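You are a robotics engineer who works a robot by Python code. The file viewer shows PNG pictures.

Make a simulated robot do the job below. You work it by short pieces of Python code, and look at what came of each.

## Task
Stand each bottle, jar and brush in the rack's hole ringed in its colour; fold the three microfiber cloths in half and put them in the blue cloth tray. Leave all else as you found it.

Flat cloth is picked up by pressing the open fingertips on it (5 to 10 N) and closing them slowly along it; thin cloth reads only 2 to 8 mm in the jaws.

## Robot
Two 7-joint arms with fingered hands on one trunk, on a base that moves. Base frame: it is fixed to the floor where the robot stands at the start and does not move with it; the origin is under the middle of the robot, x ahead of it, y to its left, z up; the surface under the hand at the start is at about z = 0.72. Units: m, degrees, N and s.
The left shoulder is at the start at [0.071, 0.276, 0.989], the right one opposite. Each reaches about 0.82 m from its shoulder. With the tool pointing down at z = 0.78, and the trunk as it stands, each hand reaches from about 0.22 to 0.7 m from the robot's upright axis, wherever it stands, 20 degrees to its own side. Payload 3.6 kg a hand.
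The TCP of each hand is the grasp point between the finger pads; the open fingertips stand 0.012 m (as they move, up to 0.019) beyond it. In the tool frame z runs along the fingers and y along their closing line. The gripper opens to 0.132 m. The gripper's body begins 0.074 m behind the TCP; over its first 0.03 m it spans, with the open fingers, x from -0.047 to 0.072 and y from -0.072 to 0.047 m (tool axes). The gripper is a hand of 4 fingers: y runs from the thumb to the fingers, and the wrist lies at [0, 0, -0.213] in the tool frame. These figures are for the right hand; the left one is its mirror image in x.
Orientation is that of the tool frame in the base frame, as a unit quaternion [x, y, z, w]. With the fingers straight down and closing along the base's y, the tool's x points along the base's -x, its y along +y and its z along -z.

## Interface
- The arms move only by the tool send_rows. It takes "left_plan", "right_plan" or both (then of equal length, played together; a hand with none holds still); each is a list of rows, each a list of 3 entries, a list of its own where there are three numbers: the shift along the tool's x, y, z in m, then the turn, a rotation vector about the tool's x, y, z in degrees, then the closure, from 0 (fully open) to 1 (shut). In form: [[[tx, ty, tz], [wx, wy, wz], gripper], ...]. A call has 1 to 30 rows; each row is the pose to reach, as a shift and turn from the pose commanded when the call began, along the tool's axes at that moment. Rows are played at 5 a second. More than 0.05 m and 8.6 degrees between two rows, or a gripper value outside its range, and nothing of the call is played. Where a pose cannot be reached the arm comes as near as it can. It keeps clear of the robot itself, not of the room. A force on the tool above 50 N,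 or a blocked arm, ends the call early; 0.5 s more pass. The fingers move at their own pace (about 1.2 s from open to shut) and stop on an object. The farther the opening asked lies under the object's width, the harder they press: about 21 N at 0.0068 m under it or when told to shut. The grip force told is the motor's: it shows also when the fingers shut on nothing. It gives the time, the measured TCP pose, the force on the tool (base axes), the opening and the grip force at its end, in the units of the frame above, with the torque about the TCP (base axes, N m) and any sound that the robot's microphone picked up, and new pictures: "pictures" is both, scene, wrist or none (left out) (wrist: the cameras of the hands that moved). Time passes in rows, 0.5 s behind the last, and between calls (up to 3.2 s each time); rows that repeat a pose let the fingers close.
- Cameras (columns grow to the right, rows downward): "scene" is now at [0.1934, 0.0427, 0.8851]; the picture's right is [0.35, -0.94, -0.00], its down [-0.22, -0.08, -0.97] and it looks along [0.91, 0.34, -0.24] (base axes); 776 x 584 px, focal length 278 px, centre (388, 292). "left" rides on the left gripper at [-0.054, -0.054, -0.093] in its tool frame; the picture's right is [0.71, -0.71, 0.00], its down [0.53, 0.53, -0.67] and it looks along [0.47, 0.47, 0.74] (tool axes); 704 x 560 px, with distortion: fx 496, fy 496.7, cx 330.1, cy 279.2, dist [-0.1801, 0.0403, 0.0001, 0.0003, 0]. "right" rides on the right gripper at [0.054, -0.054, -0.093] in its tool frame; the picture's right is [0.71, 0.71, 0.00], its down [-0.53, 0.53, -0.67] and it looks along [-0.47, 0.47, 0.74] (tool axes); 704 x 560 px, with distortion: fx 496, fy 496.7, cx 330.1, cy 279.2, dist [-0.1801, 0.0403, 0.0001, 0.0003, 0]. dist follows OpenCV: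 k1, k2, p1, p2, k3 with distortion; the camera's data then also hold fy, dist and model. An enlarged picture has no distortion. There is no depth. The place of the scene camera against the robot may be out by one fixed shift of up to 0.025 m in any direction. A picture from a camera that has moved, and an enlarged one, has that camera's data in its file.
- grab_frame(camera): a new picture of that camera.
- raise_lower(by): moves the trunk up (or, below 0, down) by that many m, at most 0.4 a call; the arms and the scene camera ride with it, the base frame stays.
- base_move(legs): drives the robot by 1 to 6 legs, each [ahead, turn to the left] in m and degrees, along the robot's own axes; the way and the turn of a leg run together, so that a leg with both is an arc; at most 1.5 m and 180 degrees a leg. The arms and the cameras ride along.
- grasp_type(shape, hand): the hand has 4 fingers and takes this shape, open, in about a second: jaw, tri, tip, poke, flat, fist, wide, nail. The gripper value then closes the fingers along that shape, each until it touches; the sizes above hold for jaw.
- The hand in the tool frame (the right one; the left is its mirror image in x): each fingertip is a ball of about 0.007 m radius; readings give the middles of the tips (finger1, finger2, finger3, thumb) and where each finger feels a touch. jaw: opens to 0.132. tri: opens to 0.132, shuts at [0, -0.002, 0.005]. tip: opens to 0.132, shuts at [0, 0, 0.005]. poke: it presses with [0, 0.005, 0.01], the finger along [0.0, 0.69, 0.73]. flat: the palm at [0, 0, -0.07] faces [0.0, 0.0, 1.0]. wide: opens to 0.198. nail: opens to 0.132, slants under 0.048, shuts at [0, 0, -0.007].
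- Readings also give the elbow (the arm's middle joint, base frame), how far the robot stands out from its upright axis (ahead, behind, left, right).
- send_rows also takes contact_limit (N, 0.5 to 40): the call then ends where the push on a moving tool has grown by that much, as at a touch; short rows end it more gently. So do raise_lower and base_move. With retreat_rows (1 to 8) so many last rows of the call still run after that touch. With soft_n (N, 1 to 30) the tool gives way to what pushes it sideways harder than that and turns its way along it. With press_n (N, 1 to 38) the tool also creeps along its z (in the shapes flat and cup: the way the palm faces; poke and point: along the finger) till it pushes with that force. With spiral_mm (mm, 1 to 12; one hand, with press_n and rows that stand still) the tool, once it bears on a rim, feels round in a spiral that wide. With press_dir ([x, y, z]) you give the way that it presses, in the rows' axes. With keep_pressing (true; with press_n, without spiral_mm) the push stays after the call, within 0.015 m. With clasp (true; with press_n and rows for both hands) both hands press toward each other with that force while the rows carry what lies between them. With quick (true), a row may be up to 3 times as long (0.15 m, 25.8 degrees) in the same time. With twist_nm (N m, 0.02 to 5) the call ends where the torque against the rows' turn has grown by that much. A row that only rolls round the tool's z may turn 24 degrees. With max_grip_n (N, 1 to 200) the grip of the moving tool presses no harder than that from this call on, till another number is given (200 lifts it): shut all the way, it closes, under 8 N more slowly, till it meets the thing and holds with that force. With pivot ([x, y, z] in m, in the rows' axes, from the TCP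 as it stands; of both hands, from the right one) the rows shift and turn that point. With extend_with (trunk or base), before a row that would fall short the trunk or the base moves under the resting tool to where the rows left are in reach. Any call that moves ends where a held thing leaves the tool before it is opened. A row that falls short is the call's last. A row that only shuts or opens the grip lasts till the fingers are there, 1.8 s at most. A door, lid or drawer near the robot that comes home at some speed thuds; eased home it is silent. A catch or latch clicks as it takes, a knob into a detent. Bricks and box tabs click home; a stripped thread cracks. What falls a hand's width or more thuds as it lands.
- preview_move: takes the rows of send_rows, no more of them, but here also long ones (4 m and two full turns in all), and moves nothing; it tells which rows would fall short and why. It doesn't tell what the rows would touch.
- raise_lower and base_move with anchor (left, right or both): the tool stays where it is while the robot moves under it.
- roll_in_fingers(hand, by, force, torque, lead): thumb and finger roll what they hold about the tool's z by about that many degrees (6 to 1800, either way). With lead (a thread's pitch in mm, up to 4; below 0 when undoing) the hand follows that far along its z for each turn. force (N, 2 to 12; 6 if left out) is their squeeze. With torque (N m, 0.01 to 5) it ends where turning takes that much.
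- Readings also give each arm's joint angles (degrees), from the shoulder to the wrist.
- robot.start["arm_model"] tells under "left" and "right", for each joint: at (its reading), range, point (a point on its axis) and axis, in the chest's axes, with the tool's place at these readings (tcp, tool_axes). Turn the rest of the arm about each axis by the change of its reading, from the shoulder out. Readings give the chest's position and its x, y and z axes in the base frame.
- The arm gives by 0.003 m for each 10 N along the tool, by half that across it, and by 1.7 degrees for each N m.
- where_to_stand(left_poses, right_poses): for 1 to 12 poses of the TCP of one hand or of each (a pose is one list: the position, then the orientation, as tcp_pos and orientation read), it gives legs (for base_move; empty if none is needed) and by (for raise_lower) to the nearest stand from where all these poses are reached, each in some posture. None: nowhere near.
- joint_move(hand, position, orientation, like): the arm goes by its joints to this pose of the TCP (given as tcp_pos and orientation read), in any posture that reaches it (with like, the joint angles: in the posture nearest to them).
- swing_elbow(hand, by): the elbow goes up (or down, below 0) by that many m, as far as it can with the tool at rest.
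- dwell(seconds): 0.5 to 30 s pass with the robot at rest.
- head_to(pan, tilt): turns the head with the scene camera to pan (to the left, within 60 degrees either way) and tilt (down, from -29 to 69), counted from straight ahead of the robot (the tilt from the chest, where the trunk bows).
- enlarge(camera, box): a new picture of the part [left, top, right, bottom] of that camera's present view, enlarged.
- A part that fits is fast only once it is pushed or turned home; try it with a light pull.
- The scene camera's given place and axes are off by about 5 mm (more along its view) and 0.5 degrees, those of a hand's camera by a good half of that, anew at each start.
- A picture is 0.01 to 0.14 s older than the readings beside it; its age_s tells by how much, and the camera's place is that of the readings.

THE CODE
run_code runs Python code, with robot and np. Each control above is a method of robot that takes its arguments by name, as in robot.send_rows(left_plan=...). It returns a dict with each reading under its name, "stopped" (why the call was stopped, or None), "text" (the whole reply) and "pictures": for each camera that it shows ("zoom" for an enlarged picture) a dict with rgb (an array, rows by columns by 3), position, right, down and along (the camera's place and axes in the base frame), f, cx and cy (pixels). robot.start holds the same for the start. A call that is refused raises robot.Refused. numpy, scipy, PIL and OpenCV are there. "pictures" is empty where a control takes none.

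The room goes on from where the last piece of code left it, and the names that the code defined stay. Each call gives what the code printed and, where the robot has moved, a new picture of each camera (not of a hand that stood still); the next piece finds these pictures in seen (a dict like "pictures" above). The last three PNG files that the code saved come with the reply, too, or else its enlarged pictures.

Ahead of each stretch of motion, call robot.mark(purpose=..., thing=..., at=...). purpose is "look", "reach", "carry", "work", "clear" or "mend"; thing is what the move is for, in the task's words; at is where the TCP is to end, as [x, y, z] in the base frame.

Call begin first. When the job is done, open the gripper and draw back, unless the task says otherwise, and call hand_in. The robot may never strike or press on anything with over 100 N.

Request:
begin()

```text
The code runs in /workdir/runs/start0.
time: 0.0
left_tcp_pos: [0.405, 0.105, 0.915]
left_orientation: [0.0, 1.0, 0.0, 0.0]
left_ft_force: [-0.9, 0.2, 0.0]
left_ft_torque: [-0.02, 0.02, 0.01]
left_grip_width: 0.1319
left_gripper_force: 0.1
left_shape: jaw
left_fingertips: [[-0.0737, 0.0002, 0.0048], [-0.0002, 0.0735, 0.0044], [0.0729, 0.0002, 0.005], [-0.0004, -0.073, 0.0063]]
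left_joint angles: [94.6, 42.3, -49.7, 108.0, -78.4, 110.8, -1.7]
left_elbow: [0.3674, 0.3699, 1.0239]
right_tcp_pos: [0.5265, -0.2931, 0.9777]
right_orientation: [0.001, 1.0, 0.0, 0.0]
right_ft_force: [1.0, -0.3, -0.1]
right_ft_torque: [-0.01, 0.01, 0.01]
right_grip_width: 0.1319
right_gripper_force: 0.0
right_shape: jaw
right_fingertips: [[0.0718, 0.0001, 0.0042], [0.001, 0.0715, 0.0046], [-0.0724, 0.0003, 0.0047], [-0.0004, -0.073, 0.005]]
right_joint angles: [98.2, 60.9, -53.6, 79.9, 98.1, -115.2, -45.9]
right_elbow: [0.3217, -0.4543, 1.0661]
trunk travel left (down, up): [-0.25, 0.426]
robot x, y, heading: [0.0006, 0.0008, 0.1]
stands out: [0.608, 0.25, 0.437, 0.523]
chest position: [0.03, -0.0006, 0.9732]
chest axes: [[0.9904, 0.0, -0.1382], [0.0, 1.0, 0.0], [0.1382, 0.0, 0.9904]]
head pan, tilt: [20.6, 13.7]
at 0 s; pictures: scene, right, left
```

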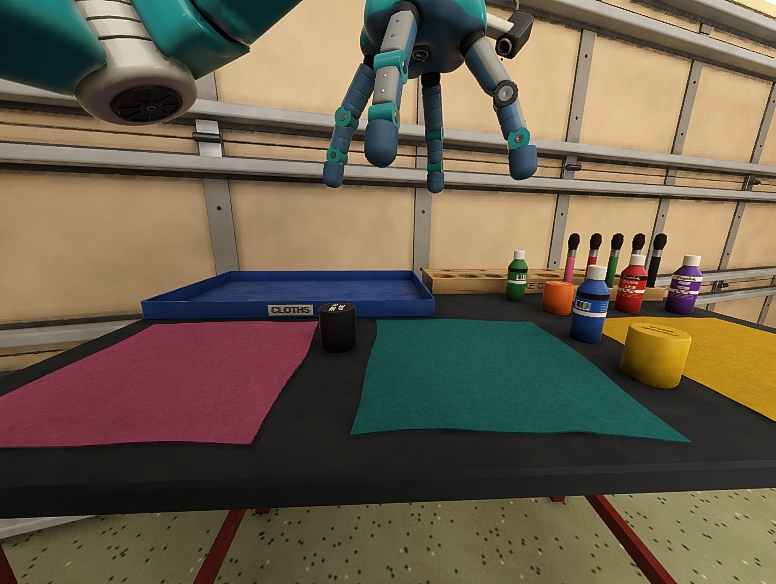

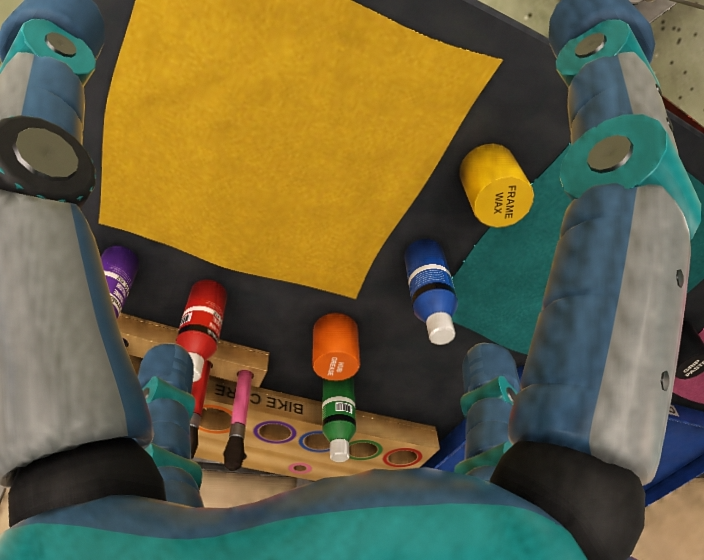

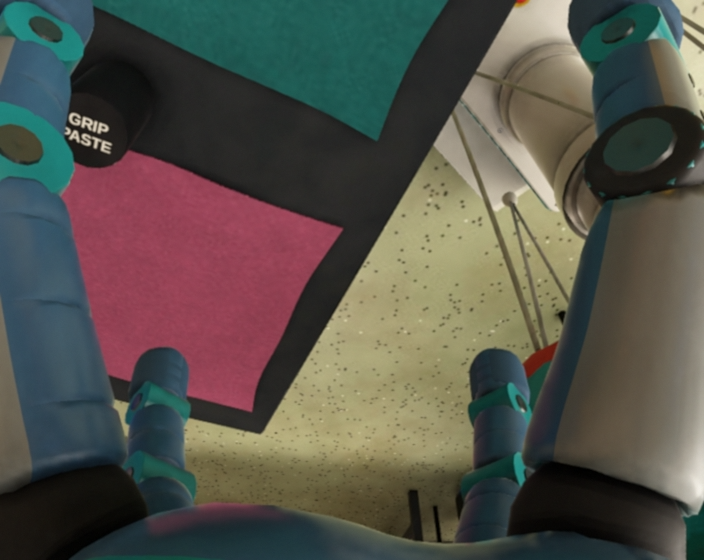

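```python
import json
s=robot.start
for k,v in s.items():
    if k not in('pictures','text'): print(k,':',v)
for c,p in s['pictures'].items():
    print(c,{k:v for k,v in p.items() if k!='rgb'})
print([m for m in dir(robot) if not m.startswith('_')])
z=robot.enlarge(camera='scene',box=[410,215,730,345])
print(z['text'])
```

```text
stopped : None
time : 0.0
left_tcp_pos : [0.405, 0.105, 0.915]
left_orientation : [0.0, 1.0, 0.0, 0.0]
left_ft_force : [-0.9, 0.2, 0.0]
left_ft_torque : [-0.02, 0.02, 0.01]
left_grip_width : 0.1319
left_gripper_force : 0.1
left_shape : jaw
left_fingertips : [[-0.0737, 0.0002, 0.0048], [-0.0002, 0.0735, 0.0044], [0.0729, 0.0002, 0.005], [-0.0004, -0.073, 0.0063]]
left_joint angles : [94.6, 42.3, -49.7, 108.0, -78.4, 110.8, -1.7]
left_elbow : [0.3674, 0.3699, 1.0239]
right_tcp_pos : [0.5265, -0.2931, 0.9777]
right_orientation : [0.001, 1.0, 0.0, 0.0]
right_ft_force : [1.0, -0.3, -0.1]
right_ft_torque : [-0.01, 0.01, 0.01]
right_grip_width : 0.1319
right_gripper_force : 0.0
right_shape : jaw
right_fingertips : [[0.0718, 0.0001, 0.0042], [0.001, 0.0715, 0.0046], [-0.0724, 0.0003, 0.0047], [-0.0004, -0.073, 0.005]]
right_joint angles : [98.2, 60.9, -53.6, 79.9, 98.1, -115.2, -45.9]
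right_elbow : [0.3217, -0.4543, 1.0661]
trunk travel left (down, up) : [-0.25, 0.426]
robot x, y, heading : [0.0006, 0.0008, 0.1]
stands out : [0.608, 0.25, 0.437, 0.523]
chest position : [0.03, -0.0006, 0.9732]
chest axes : [[0.9904, 0.0, -0.1382], [0.0, 1.0, 0.0], [0.1382, 0.0, 0.9904]]
head pan, tilt : [20.6, 13.7]
arm_model : {'left': {'at': [94.65, 42.31, -49.69, 107.95, -78.37, 110.8, -1.7], 'range': [[-66.0, 170.0], [-23.0, 147.0], [-147.0, 147.0], [2.0, 144.0], [-164.0, 164.0], [-115.0, 115.0], [-172.0, 172.0]], 'point': [[0.0187, 0.2146, 0.0014], [0.0387, 0.2762, 0.0222], [0.1232, 0.3121, 0.0406], [0.3281, 0.371, 0.0962], [0.3536, 0.2878, 0.1384], [0.3494, 0.1048, 0.208], [0.357, 0.1048, 0.1535]], 'axis': [[0.0003, -0.9553, -0.2955], [-0.0821, -0.2945, 0.9521], [-0.9022, -0.3839, -0.1966], [0.3365, -0.3415, -0.8776], [0.0214, 0.9345, -0.3554], [0.9899, 0.0299, 0.1383], [-0.1383, -0.0002, 0.9904]], 'slides': [False, False, False, False, False, False, False], 'tcp': [0.3788, 0.1048, -0.0029], 'tool_axes': [[-0.9904, -0.0003, -0.1383], [-0.0003, 1.0, 0.0001], [0.1383, 0.0002, -0.9904]]}, 'right': {'at': [98.15, 60.94, -53.58, 79.85, 98.11, -115.22, -45.95], 'range': [[-66.0, 170.0], [-23.0, 147.0], [-147.0, 147.0], [2.0, 144.0], [-164.0, 164.0], [-115.0, 115.0], [-172.0, 172.0]], 'point': [[0.0187, -0.2146, 0.0014], [0.0386, -0.2758, 0.0233], [0.1055, -0.3348, 0.0517], [0.2752, -0.4505, 0.1315], [0.3472, -0.4145, 0.1849], [0.4617, -0.2912, 0.2851], [0.4693, -0.2912, 0.2306]], 'axis': [[-0.0003, -0.9553, 0.2955], [0.1429, -0.2925, -0.9455], [0.7147, -0.6303, 0.303], [-0.5214, -0.1915, 0.8315], [0.5847, 0.6295, 0.5116], [0.6888, -0.7185, 0.0968], [0.1385, -0.0006, -0.9904]], 'slides': [False, False, False, False, False, False, False], 'tcp': [0.4912, -0.2913, 0.0743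], 'tool_axes': [[-0.9904, -0.0004, -0.1385], [-0.0003, 1.0, -0.0007], [0.1385, -0.0006, -0.9904]]}}
scene {'position': array([0.1934, 0.0427, 0.8851]), 'right': array([ 3.52e-01, -9.36e-01, -4.00e-04]), 'down': array([-0.2231, -0.0835, -0.9712]), 'along': array([ 0.909 ,  0.342 , -0.2382]), 'f': 278.0, 'cx': 388.0, 'cy': 292.0, 'age_s': 0.103}
right {'position': array([ 0.4728, -0.3466,  1.0684]), 'right': array([-7.059e-01,  7.084e-01,  2.000e-04]), 'down': array([0.5273, 0.5253, 0.6678]), 'along': array([ 0.4731,  0.4715, -0.7443]), 'f': 496.0, 'cx': 330.1, 'cy': 279.2, 'fy': 496.7, 'dist': array([-1.801e-01,  4.030e-02,  1.000e-04,  3.000e-04,  0.000e+00]), 'model': 'radial', 'age_s': 0.085}
left {'position': array([0.4598, 0.0514, 1.0102]), 'right': array([-7.062e-01, -7.080e-01, -3.000e-04]), 'down': array([-0.5269,  0.5253,  0.6682]), 'along': array([-0.4729,  0.472 , -0.7441]), 'f': 496.0, 'cx': 330.1, 'cy': 279.2, 'fy': 496.7, 'dist': array([-1.801e-01,  4.030e-02,  1.000e-04,  3.000e-04,  0.000e+00]), 'model': 'radial', 'age_s': 0.094}
['Refused', 'start']
2.43 times; it has an f, cx and cy of its own
at 0 s; pictures: 002_zoom.png
```

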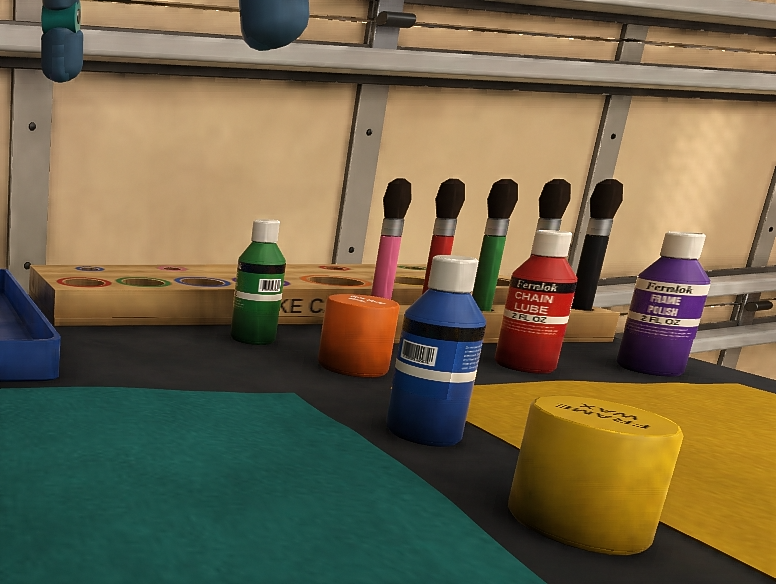

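```python
import cv2
from PIL import Image
from scipy.spatial.transform import Rotation as R
def cam_K(p):
    return np.array([[p['f'],0,p['cx']],[0,p.get('fy',p['f']),p['cy']],[0,0,1.]])
def cam_R(p): return np.array([p['right'],p['down'],p['along']])
def ray(p,u,v):
    d=p.get('dist',None)
    if d is not None:
        xy=cv2.undistortPointsIter(np.array([[[u,v]]],float),cam_K(p),np.array(d,float),None,None,(3,100,1e-9))[0,0]
    else: xy=[(u-p['cx'])/p['f'],(v-p['cy'])/p.get('fy',p['f'])]
    r=cam_R(p).T@np.array([xy[0],xy[1],1.]); return r/np.linalg.norm(r)
def bp(p,u,v,z):
    r=ray(p,u,v); o=np.array(p['position']); return o+r*(z-o[2])/r[2]
def proj(p,P):
    P=np.atleast_2d(np.array(P,float)); c=(P-np.array(p['position']))@cam_R(p).T
    x=c[:,0]/c[:,2]; y=c[:,1]/c[:,2]
    d=p.get('dist',None)
    if d is not None:
        r2=x*x+y*y; k=1+d[0]*r2+d[1]*r2*r2+d[4]*r2**3
        x,y=x*k+2*d[2]*x*y+d[3]*(r2+2*x*x), y*k+d[2]*(r2+2*y*y)+2*d[3]*x*y
    o=np.c_[p['cx']+p['f']*x,p['cy']+p.get('fy',p['f'])*y]
    o[c[:,2]<=0.01]=-1e4
    return o
def tri(obs):
    A=np.zeros((3,3));b=np.zeros(3)
    for p,u,v in obs:
        r=ray(p,u,v);M=np.eye(3)-np.outer(r,r);A+=M;b+=M@np.array(p['position'])
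    P=np.linalg.solve(A,b)
    return P,[np.round(proj(p,P)[0]-[u,v],1) for p,u,v in obs]
def ortho(p,z,x0,x1,y0,y1,res=0.001,name=None,grid=0.05):
    xs=np.arange(x1,x0,-res); ys=np.arange(y1,y0,-res)
    X,Y=np.meshgrid(xs,ys,indexing='ij')
    uv=proj(p,np.c_[X.ravel(),Y.ravel(),np.full(X.size,z)]).reshape(*X.shape,2).astype(np.float32)
    im=cv2.remap(np.ascontiguousarray(p['rgb']),uv[...,0],uv[...,1],cv2.INTER_CUBIC)
    if name:
        o=im.copy()
        if grid:
            for x in np.arange(np.ceil(x0/grid)*grid,x1,grid):
                r=int(round((x1-x)/res)); cv2.line(o,(0,r),(12,r),(255,255,255),1); cv2.putText(o,'%.2f'%x,(14,r+4),0,0.35,(255,255,255),1)
                for y in np.arange(np.ceil(y0/grid)*grid,y1,grid):
                    c=int(round((y1-y)/res)); cv2.drawMarker(o,(c,r),(255,255,255),cv2.MARKER_CROSS,5,1)
            for y in np.arange(np.ceil(y0/grid)*grid,y1,grid):
                c=int(round((y1-y)/res)); cv2.putText(o,'%.2f'%y,(c-14,12),0,0.35,(255,255,255),1)
        Image.fromarray(o).save(name)
    return im
P0=robot.start['pictures']
z1=robot.enlarge(camera='right',box=[90,230,480,540])
z2=robot.enlarge(camera='scene',box=[120,230,450,400])
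```

```text
at 0 s; pictures: 003_zoom.png, 004_zoom.png
```

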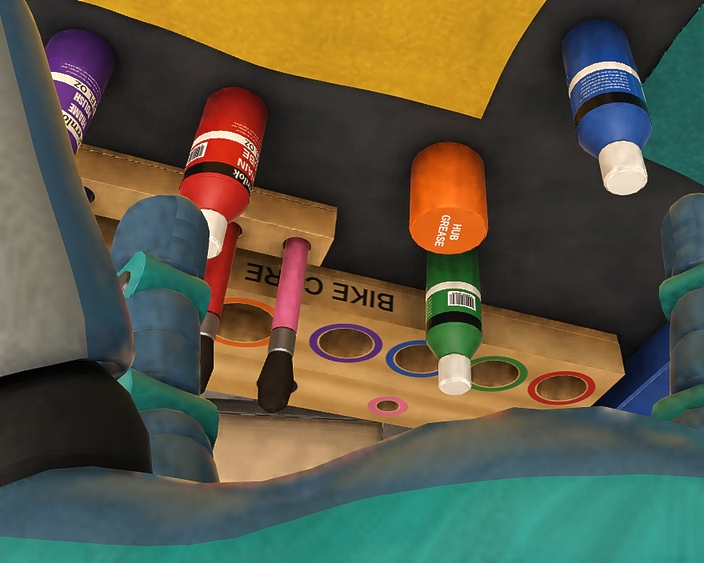

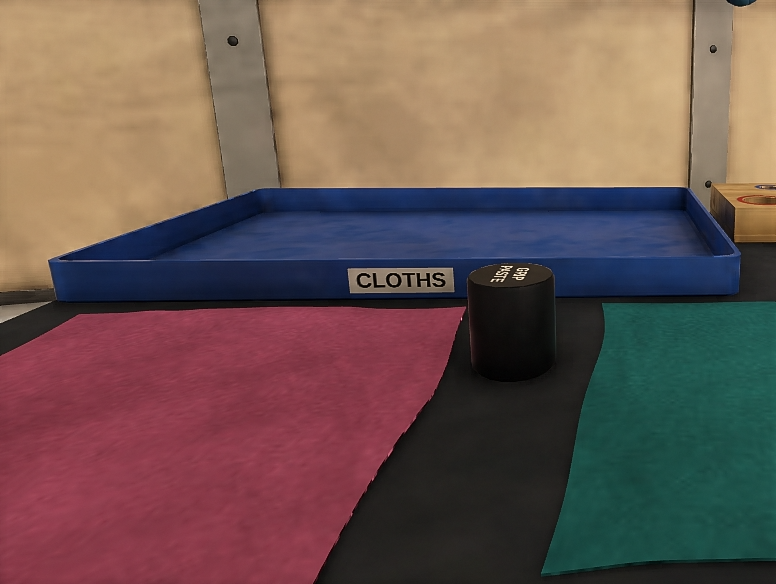

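```python
ortho(P0['scene'],0.72,0.2,1.1,-0.6,0.8,0.0015,'o_scene.png')
ortho(P0['right'],0.72,0.2,1.1,-0.6,0.8,0.0015,'o_right.png')
ortho(P0['left'],0.72,0.2,1.1,-0.6,0.8,0.0015,'o_left.png');
```

```text
at 0 s; pictures: o_scene.png, o_right.png, o_left.png
```

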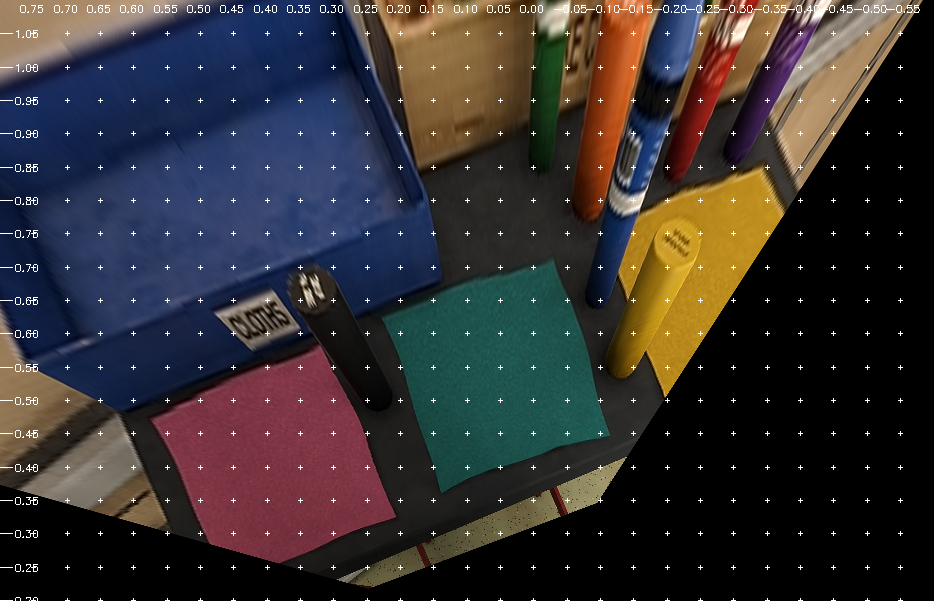

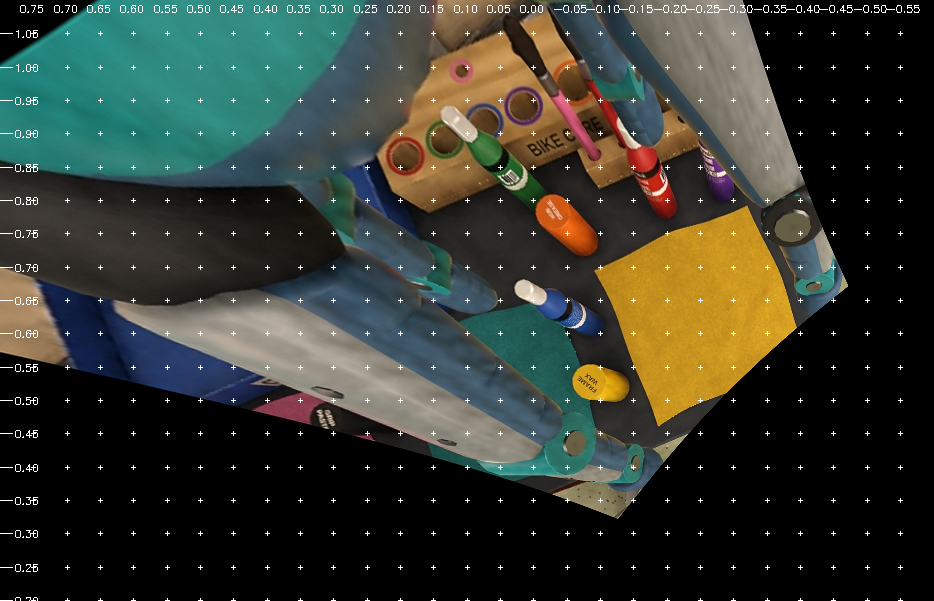

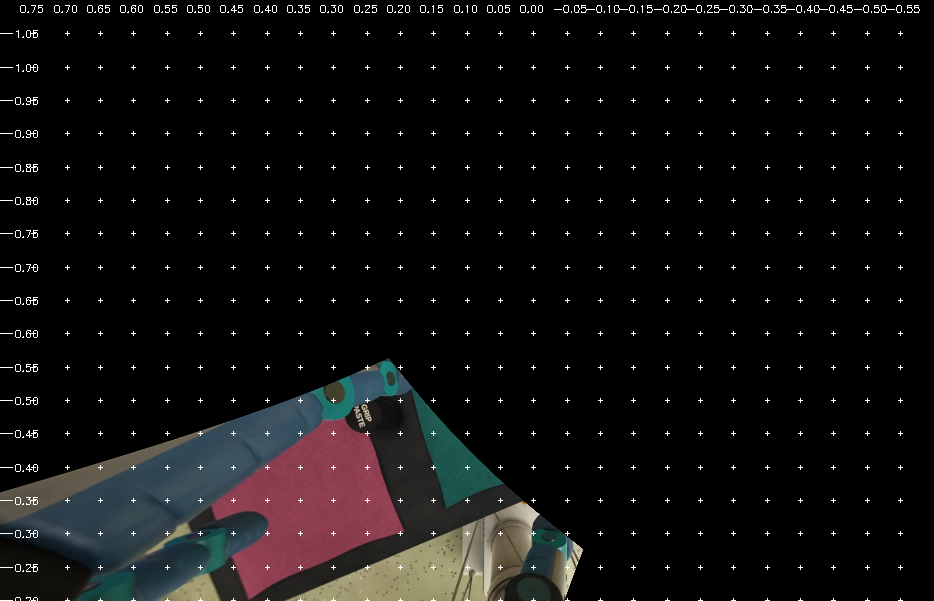

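```python
robot.mark(purpose='look',thing='the rack, bottles, jars, brushes and cloths',at=[0.405,0.105,1.165])
r=robot.raise_lower(by=0.25)
print(r['text'])
r=robot.head_to(pan=12,tilt=36)
print(r['text'])
S1=r['pictures']['scene']; print({k:v for k,v in S1.items() if k!='rgb'})
```

```text
time: 3.9
left_tcp_pos: [0.4059, 0.1055, 1.1642]
left_orientation: [-0.001, 1.0, 0.001, -0.003]
left_ft_force: [-0.4, 0.8, -0.2]
left_ft_torque: [-0.01, 0.01, 0.01]
left_grip_width: 0.1319
left_gripper_force: 0.0
left_shape: jaw
left_fingertips: [[-0.0737, 0.0002, 0.0048], [-0.0002, 0.0735, 0.0044], [0.0729, 0.0002, 0.005], [-0.0004, -0.073, 0.0063]]
left_joint angles: [90.4, 41.3, -55.0, 102.0, -78.8, 107.1, -8.1]
left_elbow: [0.3374, 0.3732, 1.2869]
right_tcp_pos: [0.5288, -0.2906, 1.2244]
right_orientation: [0.0, 1.0, -0.001, -0.002]
right_ft_force: [-1.2, 0.4, -0.6]
right_ft_torque: [0.0, -0.01, 0.0]
right_grip_width: 0.1319
right_gripper_force: 0.1
right_shape: jaw
right_fingertips: [[0.0718, 0.0001, 0.0042], [0.001, 0.0715, 0.0046], [-0.0724, 0.0003, 0.0047], [-0.0004, -0.073, 0.005]]
right_joint angles: [92.1, 54.2, -54.2, 70.6, 93.9, -115.2, -51.6]
right_elbow: [0.3051, -0.4279, 1.316]
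trunk travel left (down, up): [-0.5, 0.176]
robot x, y, heading: [0.0006, 0.0008, 0.1]
stands out: [0.609, 0.25, 0.436, 0.503]
chest position: [0.0034, -0.0002, 1.2222]
chest axes: [[0.9999, 0.0, -0.0115], [0.0, 1.0, 0.0], [0.0115, 0.0, 0.9999]]
head pan, tilt: [20.6, 13.7]
time: 5.2
left_tcp_pos: [0.4057, 0.1048, 1.1653]
left_orientation: [-0.001, 1.0, 0.001, -0.002]
left_ft_force: [0.1, -1.0, 0.9]
left_ft_torque: [-0.02, 0.02, 0.04]
left_grip_width: 0.1319
left_gripper_force: 0.1
left_shape: jaw
left_fingertips: [[-0.0737, 0.0002, 0.0048], [-0.0002, 0.0735, 0.0044], [0.0729, 0.0002, 0.005], [-0.0004, -0.073, 0.0063]]
left_joint angles: [90.5, 41.2, -55.0, 101.7, -78.8, 107.2, -8.2]
left_elbow: [0.3373, 0.3682, 1.2913]
right_tcp_pos: [0.5285, -0.2915, 1.226]
right_orientation: [0.0, 1.0, -0.001, -0.002]
right_ft_force: [-0.3, -0.4, -0.5]
right_ft_torque: [0.0, 0.0, 0.03]
right_grip_width: 0.1319
right_gripper_force: 0.0
right_shape: jaw
right_fingertips: [[0.0718, 0.0001, 0.0042], [0.001, 0.0715, 0.0046], [-0.0724, 0.0003, 0.0047], [-0.0004, -0.073, 0.005]]
right_joint angles: [92.2, 54.2, -54.2, 70.5, 94.0, -115.3, -51.6]
right_elbow: [0.3064, -0.4311, 1.3184]
trunk travel left (down, up): [-0.5, 0.176]
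robot x, y, heading: [0.0006, 0.0008, 0.1]
stands out: [0.608, 0.25, 0.436, 0.503]
chest position: [0.003, -0.0002, 1.2223]
chest axes: [[0.9999, 0.0, -0.0111], [0.0, 1.0, 0.0], [0.0111, 0.0, 0.9999]]
head pan, tilt: [12.0, 35.9]
{'position': array([0.1847, 0.0231, 1.0976]), 'right': array([ 2.083e-01, -9.781e-01, -2.000e-04]), 'down': array([-0.5745, -0.1221, -0.8094]), 'along': array([ 0.7916,  0.1687, -0.5873]), 'f': 278.0, 'cx': 388.0, 'cy': 292.0, 'age_s': 0.103}
at 5 s; pictures: scene, right, left
```

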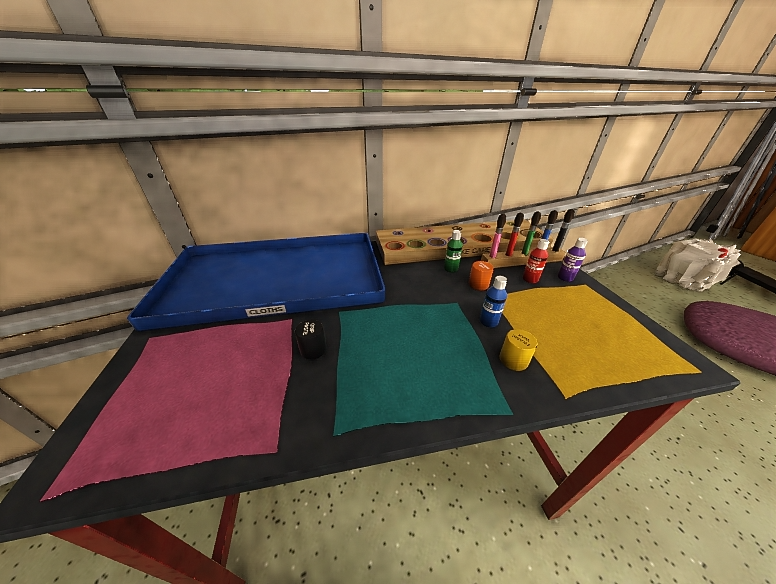

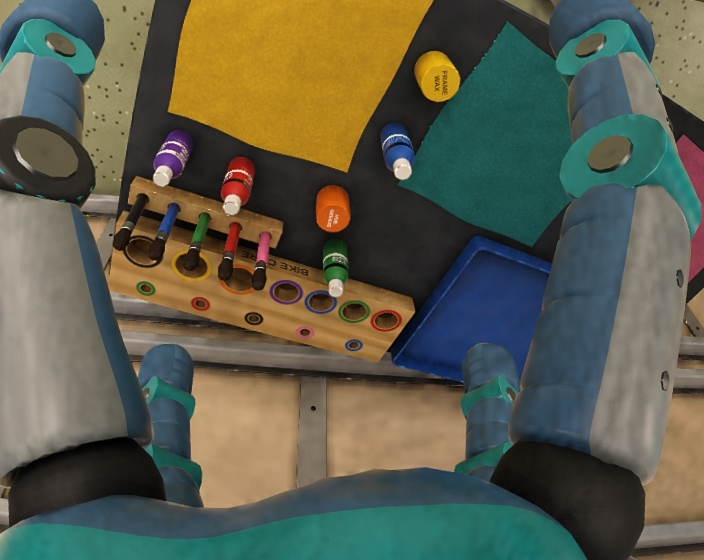

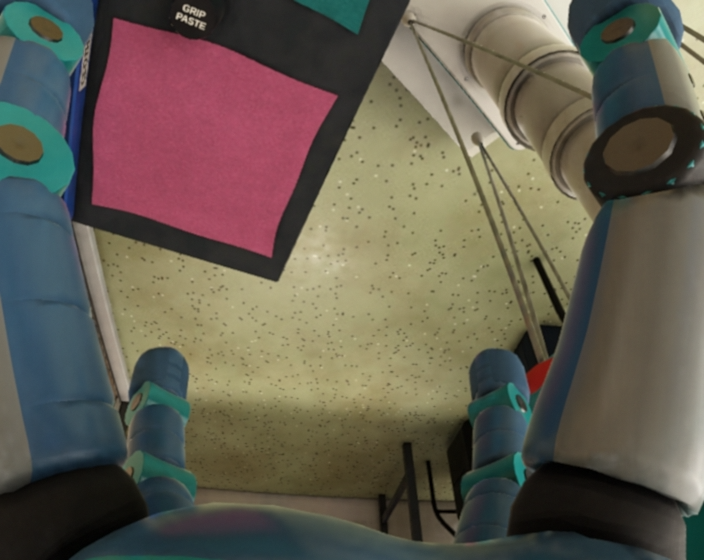

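```python
P1=dict(seen)
Zr1=robot.enlarge(camera='right',box=[100,115,290,345])['pictures']['zoom']
Zr2=robot.enlarge(camera='right',box=[255,175,435,375])['pictures']['zoom']
Zs1=robot.enlarge(camera='scene',box=[370,190,600,330])['pictures']['zoom']
for z in (Zr1,Zr2,Zs1): print(z['rgb'].shape,{k:v for k,v in z.items() if k!='rgb'})
```

```text
(563, 704, 3) {'position': array([ 0.4742, -0.3458,  1.3173]), 'right': array([-0.7066,  0.7076,  0.0022]), 'down': array([0.5289, 0.5261, 0.6659]), 'along': array([ 0.47  ,  0.4717, -0.746 ]), 'f': 1147.9, 'cx': 682.1, 'cy': 404.1, 'age_s': 0.085}
(563, 704, 3) {'position': array([ 0.4742, -0.3458,  1.3173]), 'right': array([-0.7066,  0.7076,  0.0022]), 'down': array([0.5289, 0.5261, 0.6659]), 'along': array([ 0.47  ,  0.4717, -0.746 ]), 'f': 1377.7, 'cx': 309.3, 'cy': 293.5, 'age_s': 0.085}
(584, 776, 3) {'position': array([0.1847, 0.0231, 1.0976]), 'right': array([ 2.083e-01, -9.781e-01, -2.000e-04]), 'down': array([-0.5745, -0.1221, -0.8094]), 'along': array([ 0.7916,  0.1687, -0.5873]), 'f': 938.1, 'cx': 60.7, 'cy': 400.0, 'age_s': 0.103}
at 5 s; pictures: 008_zoom.png, 009_zoom.png, 010_zoom.png
```

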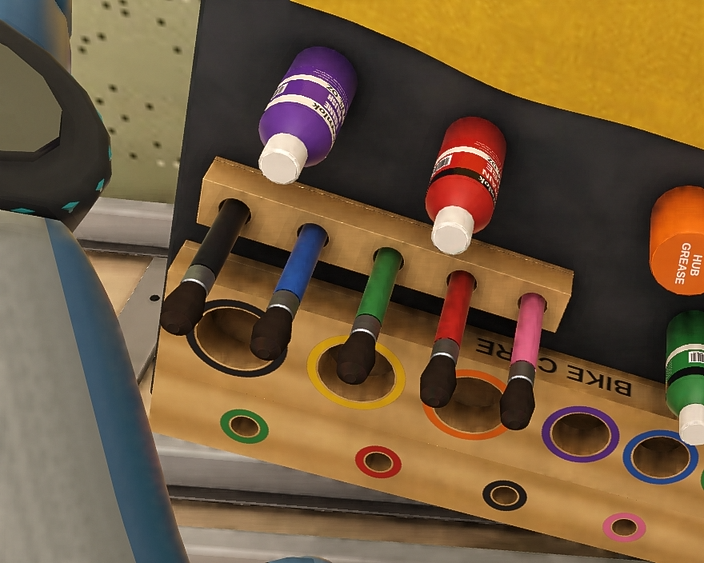

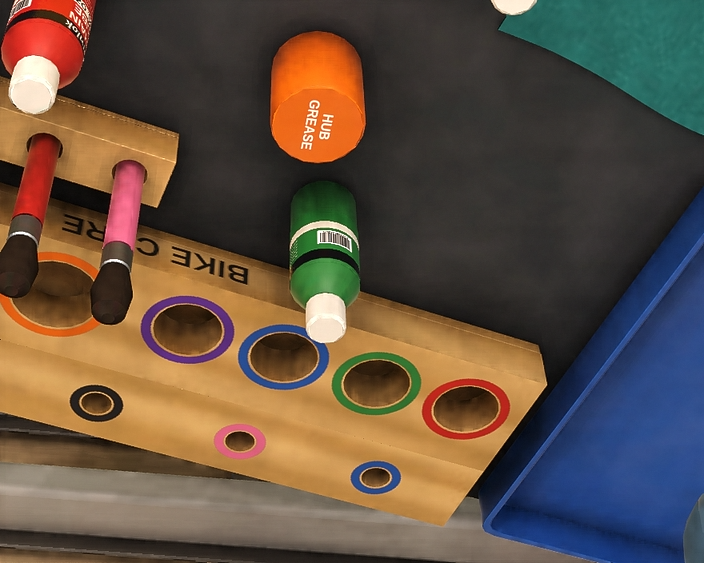

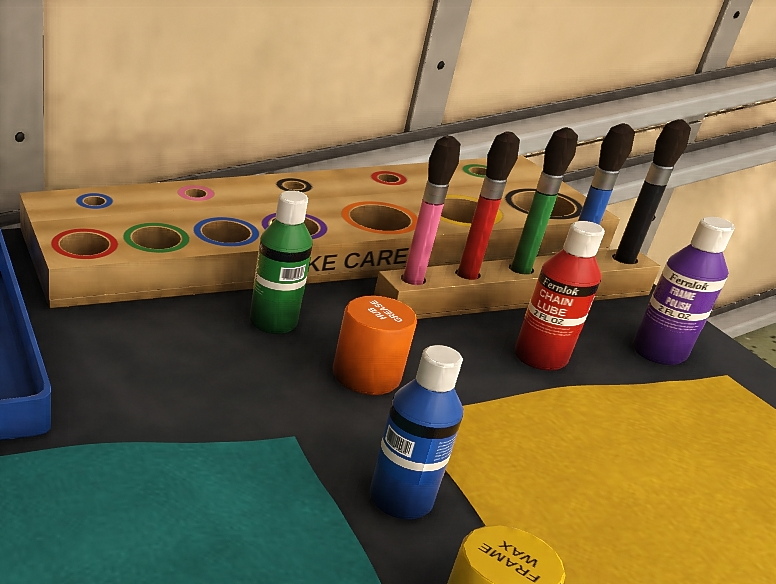

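```python
Zr0=z1['pictures']['zoom']; Zs0=z['pictures']['zoom'] if 'pictures' in z else None
Zs0b=z2['pictures']['zoom']
Zr3=robot.enlarge(camera='right',box=[330,0,580,260])['pictures']['zoom']
Zl1=robot.enlarge(camera='left',box=[60,0,400,290])['pictures']['zoom']
Zs2=robot.enlarge(camera='scene',box=[270,280,560,460])['pictures']['zoom']
print(Zs0 is None)
for n,o in dict(red=[(Zr2,466,408),(Zr0,562,387)],purple=[(Zr2,188,329),(Zr0,346,342)],pink=[(Zr2,240,441),(Zr0,387,406)]).items():
    print(n,tri(o))
for n,o in dict(red=[(Zr2,466,408),(Zs1,84,243)],purple=[(Zr2,188,329),(Zs1,294,226)],pink=[(Zr2,240,441),(Zs1,196,193)]).items():
    print(n,tri(o))
```

```text
True
red (array([0.82854209, 0.1421242 , 0.75237052]), [array([ 1. , -0.1]), array([-0.8,  0.1])])
purple (array([ 0.89802108, -0.0174566 ,  0.75127745]), [array([-0.1, -0. ]), array([-0.,  0.])])
pink (array([0.94366329, 0.0650529 , 0.75398473]), [array([-0.4, -0. ]), array([0.3, 0. ])])
red (array([0.82373741, 0.13683055, 0.76839176]), [array([ 3.7, 11.4]), array([5.3, 7.4])])
purple (array([ 0.89121043, -0.01997223,  0.7673163 ]), [array([ 2.9, 11.2]), array([4.8, 6.4])])
pink (array([0.93700152, 0.06230464, 0.76821884]), [array([ 3. , 10.2]), array([4.3, 6.1])])
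at 5 s; pictures: 011_zoom.png, 012_zoom.png, 013_zoom.png
```

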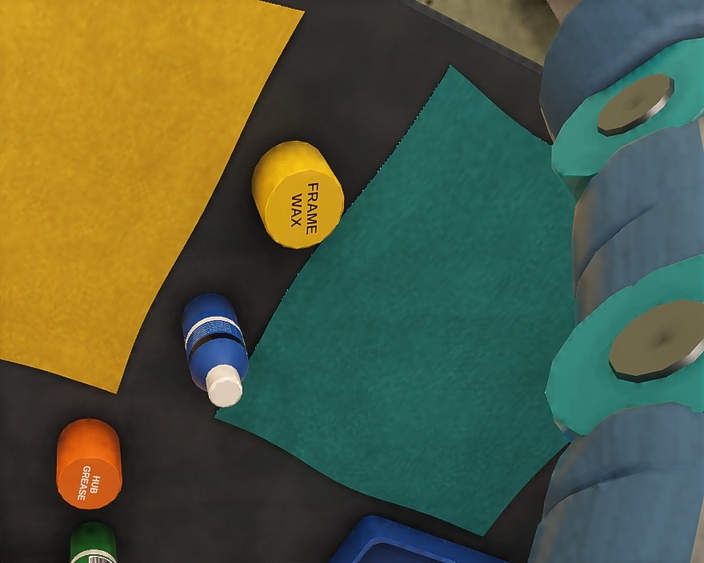

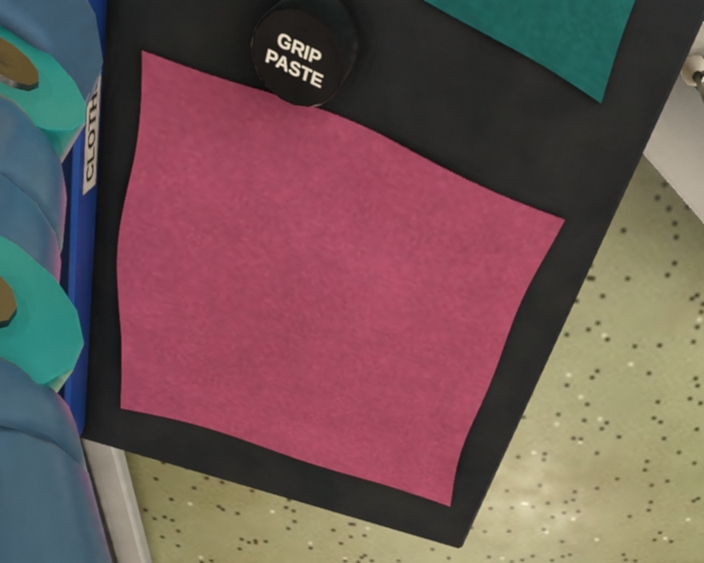

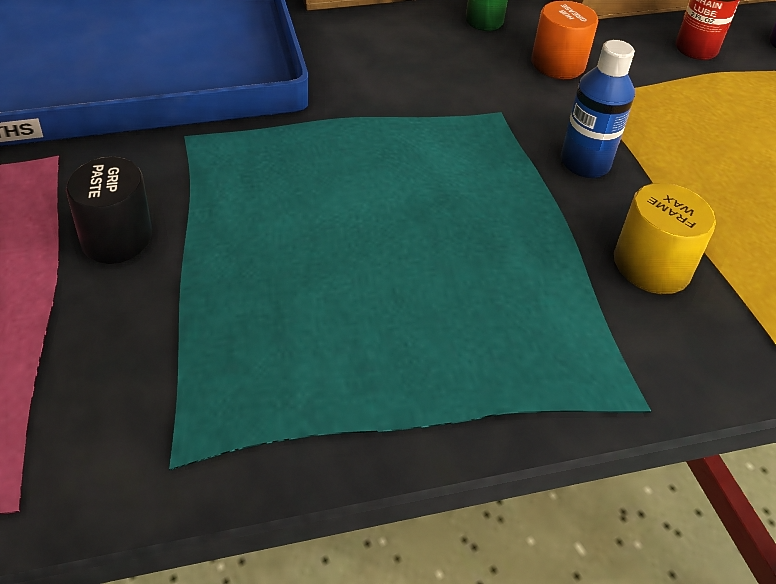

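```python
from scipy.optimize import least_squares
def tag(p,c,heading=0.1): p['cam']=c; p['hd']=heading; return p
for p in (P0['scene'],S1,P1['scene'],Zs0b,Zs1,Zs2): tag(p,'scene')
for p in (P0['right'],P1['right'],Zr0,Zr1,Zr2,Zr3): tag(p,'right')
for p in (P0['left'],P1['left'],Zl1): tag(p,'left')
CAL={'scene':np.zeros(9),'right':np.zeros(6),'left':np.zeros(6)}
def fix(p,cal=None):
    cal=cal or CAL; c=cal[p['cam']]; q=dict(p); Rc=cam_R(p)
    U,_,Vt=np.linalg.svd(Rc); Rc=U@Vt
    pos=np.array(p['position'])+Rc.T@c[:3]
    if p['cam']=='scene': pos=pos+R.from_euler('z',p['hd'],degrees=True).apply(c[6:9])
    Rn=R.from_rotvec(c[3:6]).as_matrix()@Rc
    q['position']=pos;q['right'],q['down'],q['along']=Rn; return q
OBS={
'tFL':[(Zs0b,603,303),(Zs2,185,136),(Zr3,484,535)],
'tFR':[(P0['scene'],531,321),(Zs2,501,112),(Zr3,215,417),(Zs1,296,437)],
'tNR':[(P0['scene'],692,442),(Zs2,651,411),(Zr3,450,65)],
'tNL':[(Zs0b,541,574),(Zs2,169,468),(Zl1,601,102),(P0['left'],379,141)],
'pFR':[(Zs0b,466,307),(Zs2,58,156),(Zl1,142,50)],
'pFL':[(Zs0b,78,314),(S1,149,338),(Zl1,121,408)],
'pNR':[(P0['scene'],252,443),(Zs2,19,512),(Zl1,565,219),(P0['left'],343,228)],
'pNL':[(S1,41,499),(Zl1,450,506),(P0['left'],253,411)],
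'yNL':[(S1,566,398),(Zr3,304,12),(P0['right'],503,59)],
'yFL':[(Zr3,117,393),(Zr0,481,119)],
'yFR':[(Zs1,728,376),(P0['right'],99,222),(P1['right'],168,112)],
'h_red':[(Zr2,466,408),(Zr0,562,387),(Zs1,84,243)],
'h_green':[(Zr2,376,383),(Zs1,156,238)],
'h_blue':[(Zr2,283,356),(Zs1,226,232),(Zr1,660,457)],
'h_purple':[(Zr2,188,329),(Zr0,346,342),(Zr1,581,434),(Zs1,294,226)],
'h_orange':[(Zr1,470,404),(Zs1,379,217)],
'h_yellow':[(Zr1,356,372),(Zs1,463,210)],
'h_black':[(Zr1,237,338),(Zs1,543,203)],
's_blue':[(Zr2,375,477),(Zs1,94,200)],
's_pink':[(Zr2,240,441),(Zr0,387,406),(Zr1,624,527),(Zs1,196,193)],
's_black':[(Zr2,96,402),(Zr1,504,495),(Zs1,294,185)],
's_red':[(Zr1,378,461),(Zs1,388,178)],
's_green':[(Zr1,244,426),(Zs1,479,171)],
'c_green':[(Zr2,326,327),(Zr0,455,385),(Zs1,293,196)],
'c_blue':[(Zr3,226,391),(Zr0,626,179),(Zs1,442,354),(Zs2,619,47)],
'c_red':[(Zr1,451,238),(Zr2,32,95),(Zs1,587,228)],
'c_purple':[(Zr1,280,166),(Zs1,717,224)],
'j_orange':[(Zr2,318,125),(Zr0,449,231),(Zs1,381,311),(Zr3,89,483),(Zs2,569,13)],
'j_yellow':[(Zr3,305,209),(Zs2,676,208),(P0['right'],502,199)],
'j_black':[(Zl1,301,61),(Zs2,106,181),(Zs0b,511,274)],
}
def BA(OBS,verbose=True):
    names=list(OBS); X0=np.array([tri([(fix(p),u,v) for p,u,v in OBS[n]])[0] for n in names])
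    sig=np.r_[[.003,.003,.005],[np.radians(.4)]*3,[.012]*3,[.002,.002,.003],[np.radians(.25)]*3,[.002,.002,.003],[np.radians(.25)]*3]
    def un(x): return {'scene':x[:9],'right':x[9:15],'left':x[15:21]},x[21:].reshape(-1,3)
    def res(x):
        cal,X=un(x); o=[x[:21]/sig]; cache={}
        for n,P in zip(names,X):
            for p,u,v in OBS[n]:
                if id(p) not in cache: cache[id(p)]=fix(p,cal)
                o.append((proj(cache[id(p)],P)[0]-[u,v])/max(0.8,p['f']/900))
        cz=[X[i,2] for i,n in enumerate(names) if n[0] in 'tpy' and n[1] in 'FN']
        hz=[X[i,2] for i,n in enumerate(names) if n[:2] in('h_','s_')]
        o+= [(np.array(cz)-np.mean(cz))/0.001,(np.array(hz)-np.mean(hz))/0.0003]
        return np.concatenate(o)
    sol=least_squares(res,np.r_[CAL['scene'],CAL['right'],CAL['left'],X0.ravel()],loss='soft_l1',x_scale=0.001)
    cal,X=un(sol.x)
    if verbose:
        for c in cal: print(c,np.round(cal[c][:3],4),np.round(np.degrees(cal[c][3:6]),2),np.round(cal[c][6:],4))
        for n,P in zip(names,X): print(n,np.round(P,4),[tuple(np.round(proj(fix(p,cal),P)[0]-[u,v],1).tolist()) for p,u,v in OBS[n]])
    return cal,dict(zip(names,X))
cal,PT=BA(OBS); CAL.update(cal)
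```

```text
scene [-0.0001  0.001  -0.0031] [ 0.37 -0.2   0.26] [-0.0073  0.0006 -0.0085]
right [-0.      0.0056 -0.0019] [-0.42 -0.12 -0.03] []
left [ 0.0009 -0.0014  0.0049] [ 0.11 -0.11  0.11] []
tFL [0.575  0.2078 0.7231] [(0.0, -0.2), (-0.1, 0.4), (-0.3, 0.2)]
tFR [ 0.6566 -0.0264  0.7233] [(0.4, 0.4), (0.2, 0.1), (-0.3, -0.8), (-1.6, -0.7)]
tNR [ 0.4187 -0.106   0.7227] [(0.2, 0.1), (-0.3, -0.5), (0.2, -0.4)]
tNL [0.3373 0.1292 0.7224] [(0.2, -0.3), (-0.0, 0.6), (0.2, 0.5), (-0.4, -0.2)]
pFR [0.535  0.2912 0.7226] [(0.2, 0.1), (0.3, -0.3), (-0.0, 0.6)]
pFL [0.4331 0.5188 0.7225] [(0.2, -0.1), (-0.1, -0.0), (0.2, 0.5)]
pNR [0.3041 0.1905 0.7229] [(-0.7, 0.8), (-0.0, -1.8), (-0.2, -0.0), (1.4, -0.2)]
pNL [0.2036 0.4168 0.7236] [(-0.1, 0.9), (-0.3, -1.2), (-0.4, 0.1)]
yNL [ 0.461  -0.1853  0.7232] [(-0.3, 0.2), (0.7, -1.0), (-1.0, 0.8)]
yFL [ 0.6938 -0.0892  0.7232] [(-0.3, 0.8), (0.2, -0.6)]
yFR [ 0.7911 -0.3187  0.7226] [(-0.2, -0.8), (0.1, 0.1), (0.0, -1.2)]
h_red [0.8262 0.1414 0.7546] [(0.3, 0.6), (-0.3, -0.0), (-0.0, 0.7)]
h_green [0.8491 0.0878 0.7546] [(0.2, -0.2), (0.1, -0.4)]
h_blue [0.8721 0.0344 0.7546] [(0.0, 0.4), (0.1, -0.4), (0.2, -0.5)]
h_purple [ 0.8945 -0.0185  0.7546] [(-0.3, 0.1), (0.2, -0.1), (-0.2, -0.3), (-0.2, -0.2)]
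h_orange [ 0.9263 -0.0874  0.7546] [(0.3, 0.7), (0.4, 0.3)]
h_yellow [ 0.9558 -0.1568  0.7546] [(-0.1, 0.1), (-0.0, 0.2)]
h_black [ 0.9851 -0.2253  0.7546] [(-0.0, 0.3), (0.1, 0.3)]
s_blue [0.9067 0.1481 0.7546] [(0.0, 0.7), (0.1, 0.6)]
s_pink [0.9418 0.0653 0.7546] [(-0.9, 0.2), (0.5, -0.9), (-0.4, 0.2), (-0.2, -0.3)]
s_black [ 0.9767 -0.0177  0.7546] [(-0.3, 0.4), (0.2, -0.1), (0.0, 0.3)]
s_red [ 1.012  -0.1001  0.7546] [(0.3, 0.3), (0.3, -0.1)]
s_green [ 1.0478 -0.1825  0.7546] [(0.4, 0.2), (0.5, -0.4)]
c_green [ 0.7959 -0.0092  0.8222] [(0.1, 0.8), (0.0, 0.1), (0.3, 0.5)]
c_blue [ 0.6112 -0.0872  0.823 ] [(0.2, 0.5), (-0.1, 0.4), (0.8, 0.6), (-0.2, 0.3)]
c_red [ 0.7893 -0.1959  0.8219] [(-0.0, -0.0), (-0.1, -0.9), (-0.4, -0.5)]
c_purple [ 0.8148 -0.281   0.8217] [(-0.1, -0.7), (-0.4, -0.5)]
j_orange [ 0.7371 -0.0735  0.7736] [(0.2, 0.5), (-0.2, -0.4), (-0.3, 0.2), (0.5, 0.7), (0.6, -0.1)]
j_yellow [ 0.5203 -0.1211  0.7735] [(-2.0, -1.2), (-0.1, 0.2), (0.7, 2.3)]
j_black [0.4695 0.2156 0.7737] [(0.1, -0.6), (-1.7, 0.4), (0.2, -0.3)]
at 5 s; pictures: none, as the robot has not moved
```

```python
TH=23.1
RT=R.from_euler('z',TH,degrees=True).as_matrix()
def T2B(P): return np.array(P,float)@RT.T
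def B2T(P): return np.array(P,float)@RT
def tcam(p):
    q=fix(p)
    for k in('position','right','down','along'): q[k]=B2T(q[k])
    return q
for n,P in PT.items(): print(n,np.round(B2T(P),4))
BR={'pink':[(Zr1,517,420),(Zr2,110,312),(Zs1,446,138),(Zr0,274,402)],'red':[(Zr1,437,398),(Zs1,508,134)],'green':[(Zr1,353,374),(Zs1,566,130)],'blue':[(Zr1,268,350),(Zs1,622,126)],'black':[(Zr1,177,324),(Zs1,677,122)]}
for n,o in BR.items():
    P,e=tri([(tcam(p),u,v) for p,u,v in o]); print(n,P.round(4),e)
BH={'pink':[(Zr1,532,302),(Zs1,416,279)],'red':[(Zr1,462,280),(Zs1,468,274)],'green':[(Zr1,389,258),(Zs1,522,268)],'black':[(Zr1,235,210),(Zs1,626,258)]}
for n,o in BH.items():
    P,e=tri([(tcam(p),u,v) for p,u,v in o]); print('hole',n,P.round(4),e)
ortho(tcam(Zr1),0.7546,0.68,0.95,-0.68,-0.30,0.0004,'a.png',0.02)
ortho(tcam(Zr2),0.7546,0.68,0.95,-0.50,-0.12,0.0004,'b.png',0.02)
ortho(tcam(S1),0.722,0.25,1.0,-0.75,0.45,0.0012,'c.png',0.05);
```

```text
tFL [ 0.6105 -0.0344  0.7231]
tFR [ 0.5936 -0.2819  0.7233]
tNR [ 0.3435 -0.2618  0.7227]
tNL [ 0.361  -0.0135  0.7224]
pFR [0.6064 0.058  0.7226]
pFL [0.6019 0.3073 0.7225]
pNR [0.3545 0.0559 0.7229]
pNL [0.3509 0.3035 0.7236]
yNL [ 0.3513 -0.3513  0.7232]
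yFL [ 0.6032 -0.3543  0.7232]
yFR [ 0.6026 -0.6036  0.7226]
h_red [ 0.8154 -0.1941  0.7546]
h_green [ 0.8155 -0.2524  0.7546]
h_blue [ 0.8156 -0.3105  0.7546]
h_purple [ 0.8155 -0.368   0.7546]
h_orange [ 0.8177 -0.4438  0.7546]
h_yellow [ 0.8177 -0.5192  0.7546]
h_black [ 0.8178 -0.5938  0.7546]
s_blue [ 0.8921 -0.2195  0.7546]
s_pink [ 0.8919 -0.3095  0.7546]
s_black [ 0.8915 -0.3995  0.7546]
s_red [ 0.8916 -0.4891  0.7546]
s_green [ 0.8922 -0.579   0.7546]
c_green [ 0.7285 -0.3207  0.8222]
c_blue [ 0.528 -0.32   0.823]
c_red [ 0.6492 -0.4898  0.8219]
c_purple [ 0.6392 -0.5781  0.8217]
j_orange [ 0.6491 -0.3568  0.7736]
j_yellow [ 0.4311 -0.3155  0.7735]
j_black [0.5164 0.0141 0.7737]
pink [ 0.7294 -0.4276  0.8541] [array([-0.6,  0.5]), array([0.5, 1.2]), array([1. , 2.6]), array([0.3, 2.1])]
red [ 0.7278 -0.4722  0.8562] [array([0.1, 0.3]), array([0.2, 0.2])]
green [ 0.7282 -0.5174  0.8558] [array([0.1, 0.6]), array([0.3, 0.3])]
blue [ 0.7283 -0.5615  0.8558] [array([0.1, 0.5]), array([0.3, 0.3])]
black [ 0.7293 -0.6071  0.8552] [array([0.3, 1.2]), array([0.6, 0.7])]
hole pink [ 0.7273 -0.4298  0.7478] [array([-0.1, -0.4]), array([-0.2, -0.2])]
hole red [ 0.7285 -0.4739  0.7466] [array([0.1, 0.3]), array([0.2, 0.2])]
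hole green [ 0.7282 -0.5187  0.7476] [array([0. , 0.1]), array([0., 0.])]
hole black [ 0.7283 -0.6088  0.7475] [array([0., 0.]), array([0., 0.])]
at 5 s; pictures: a.png, b.png, c.png
```

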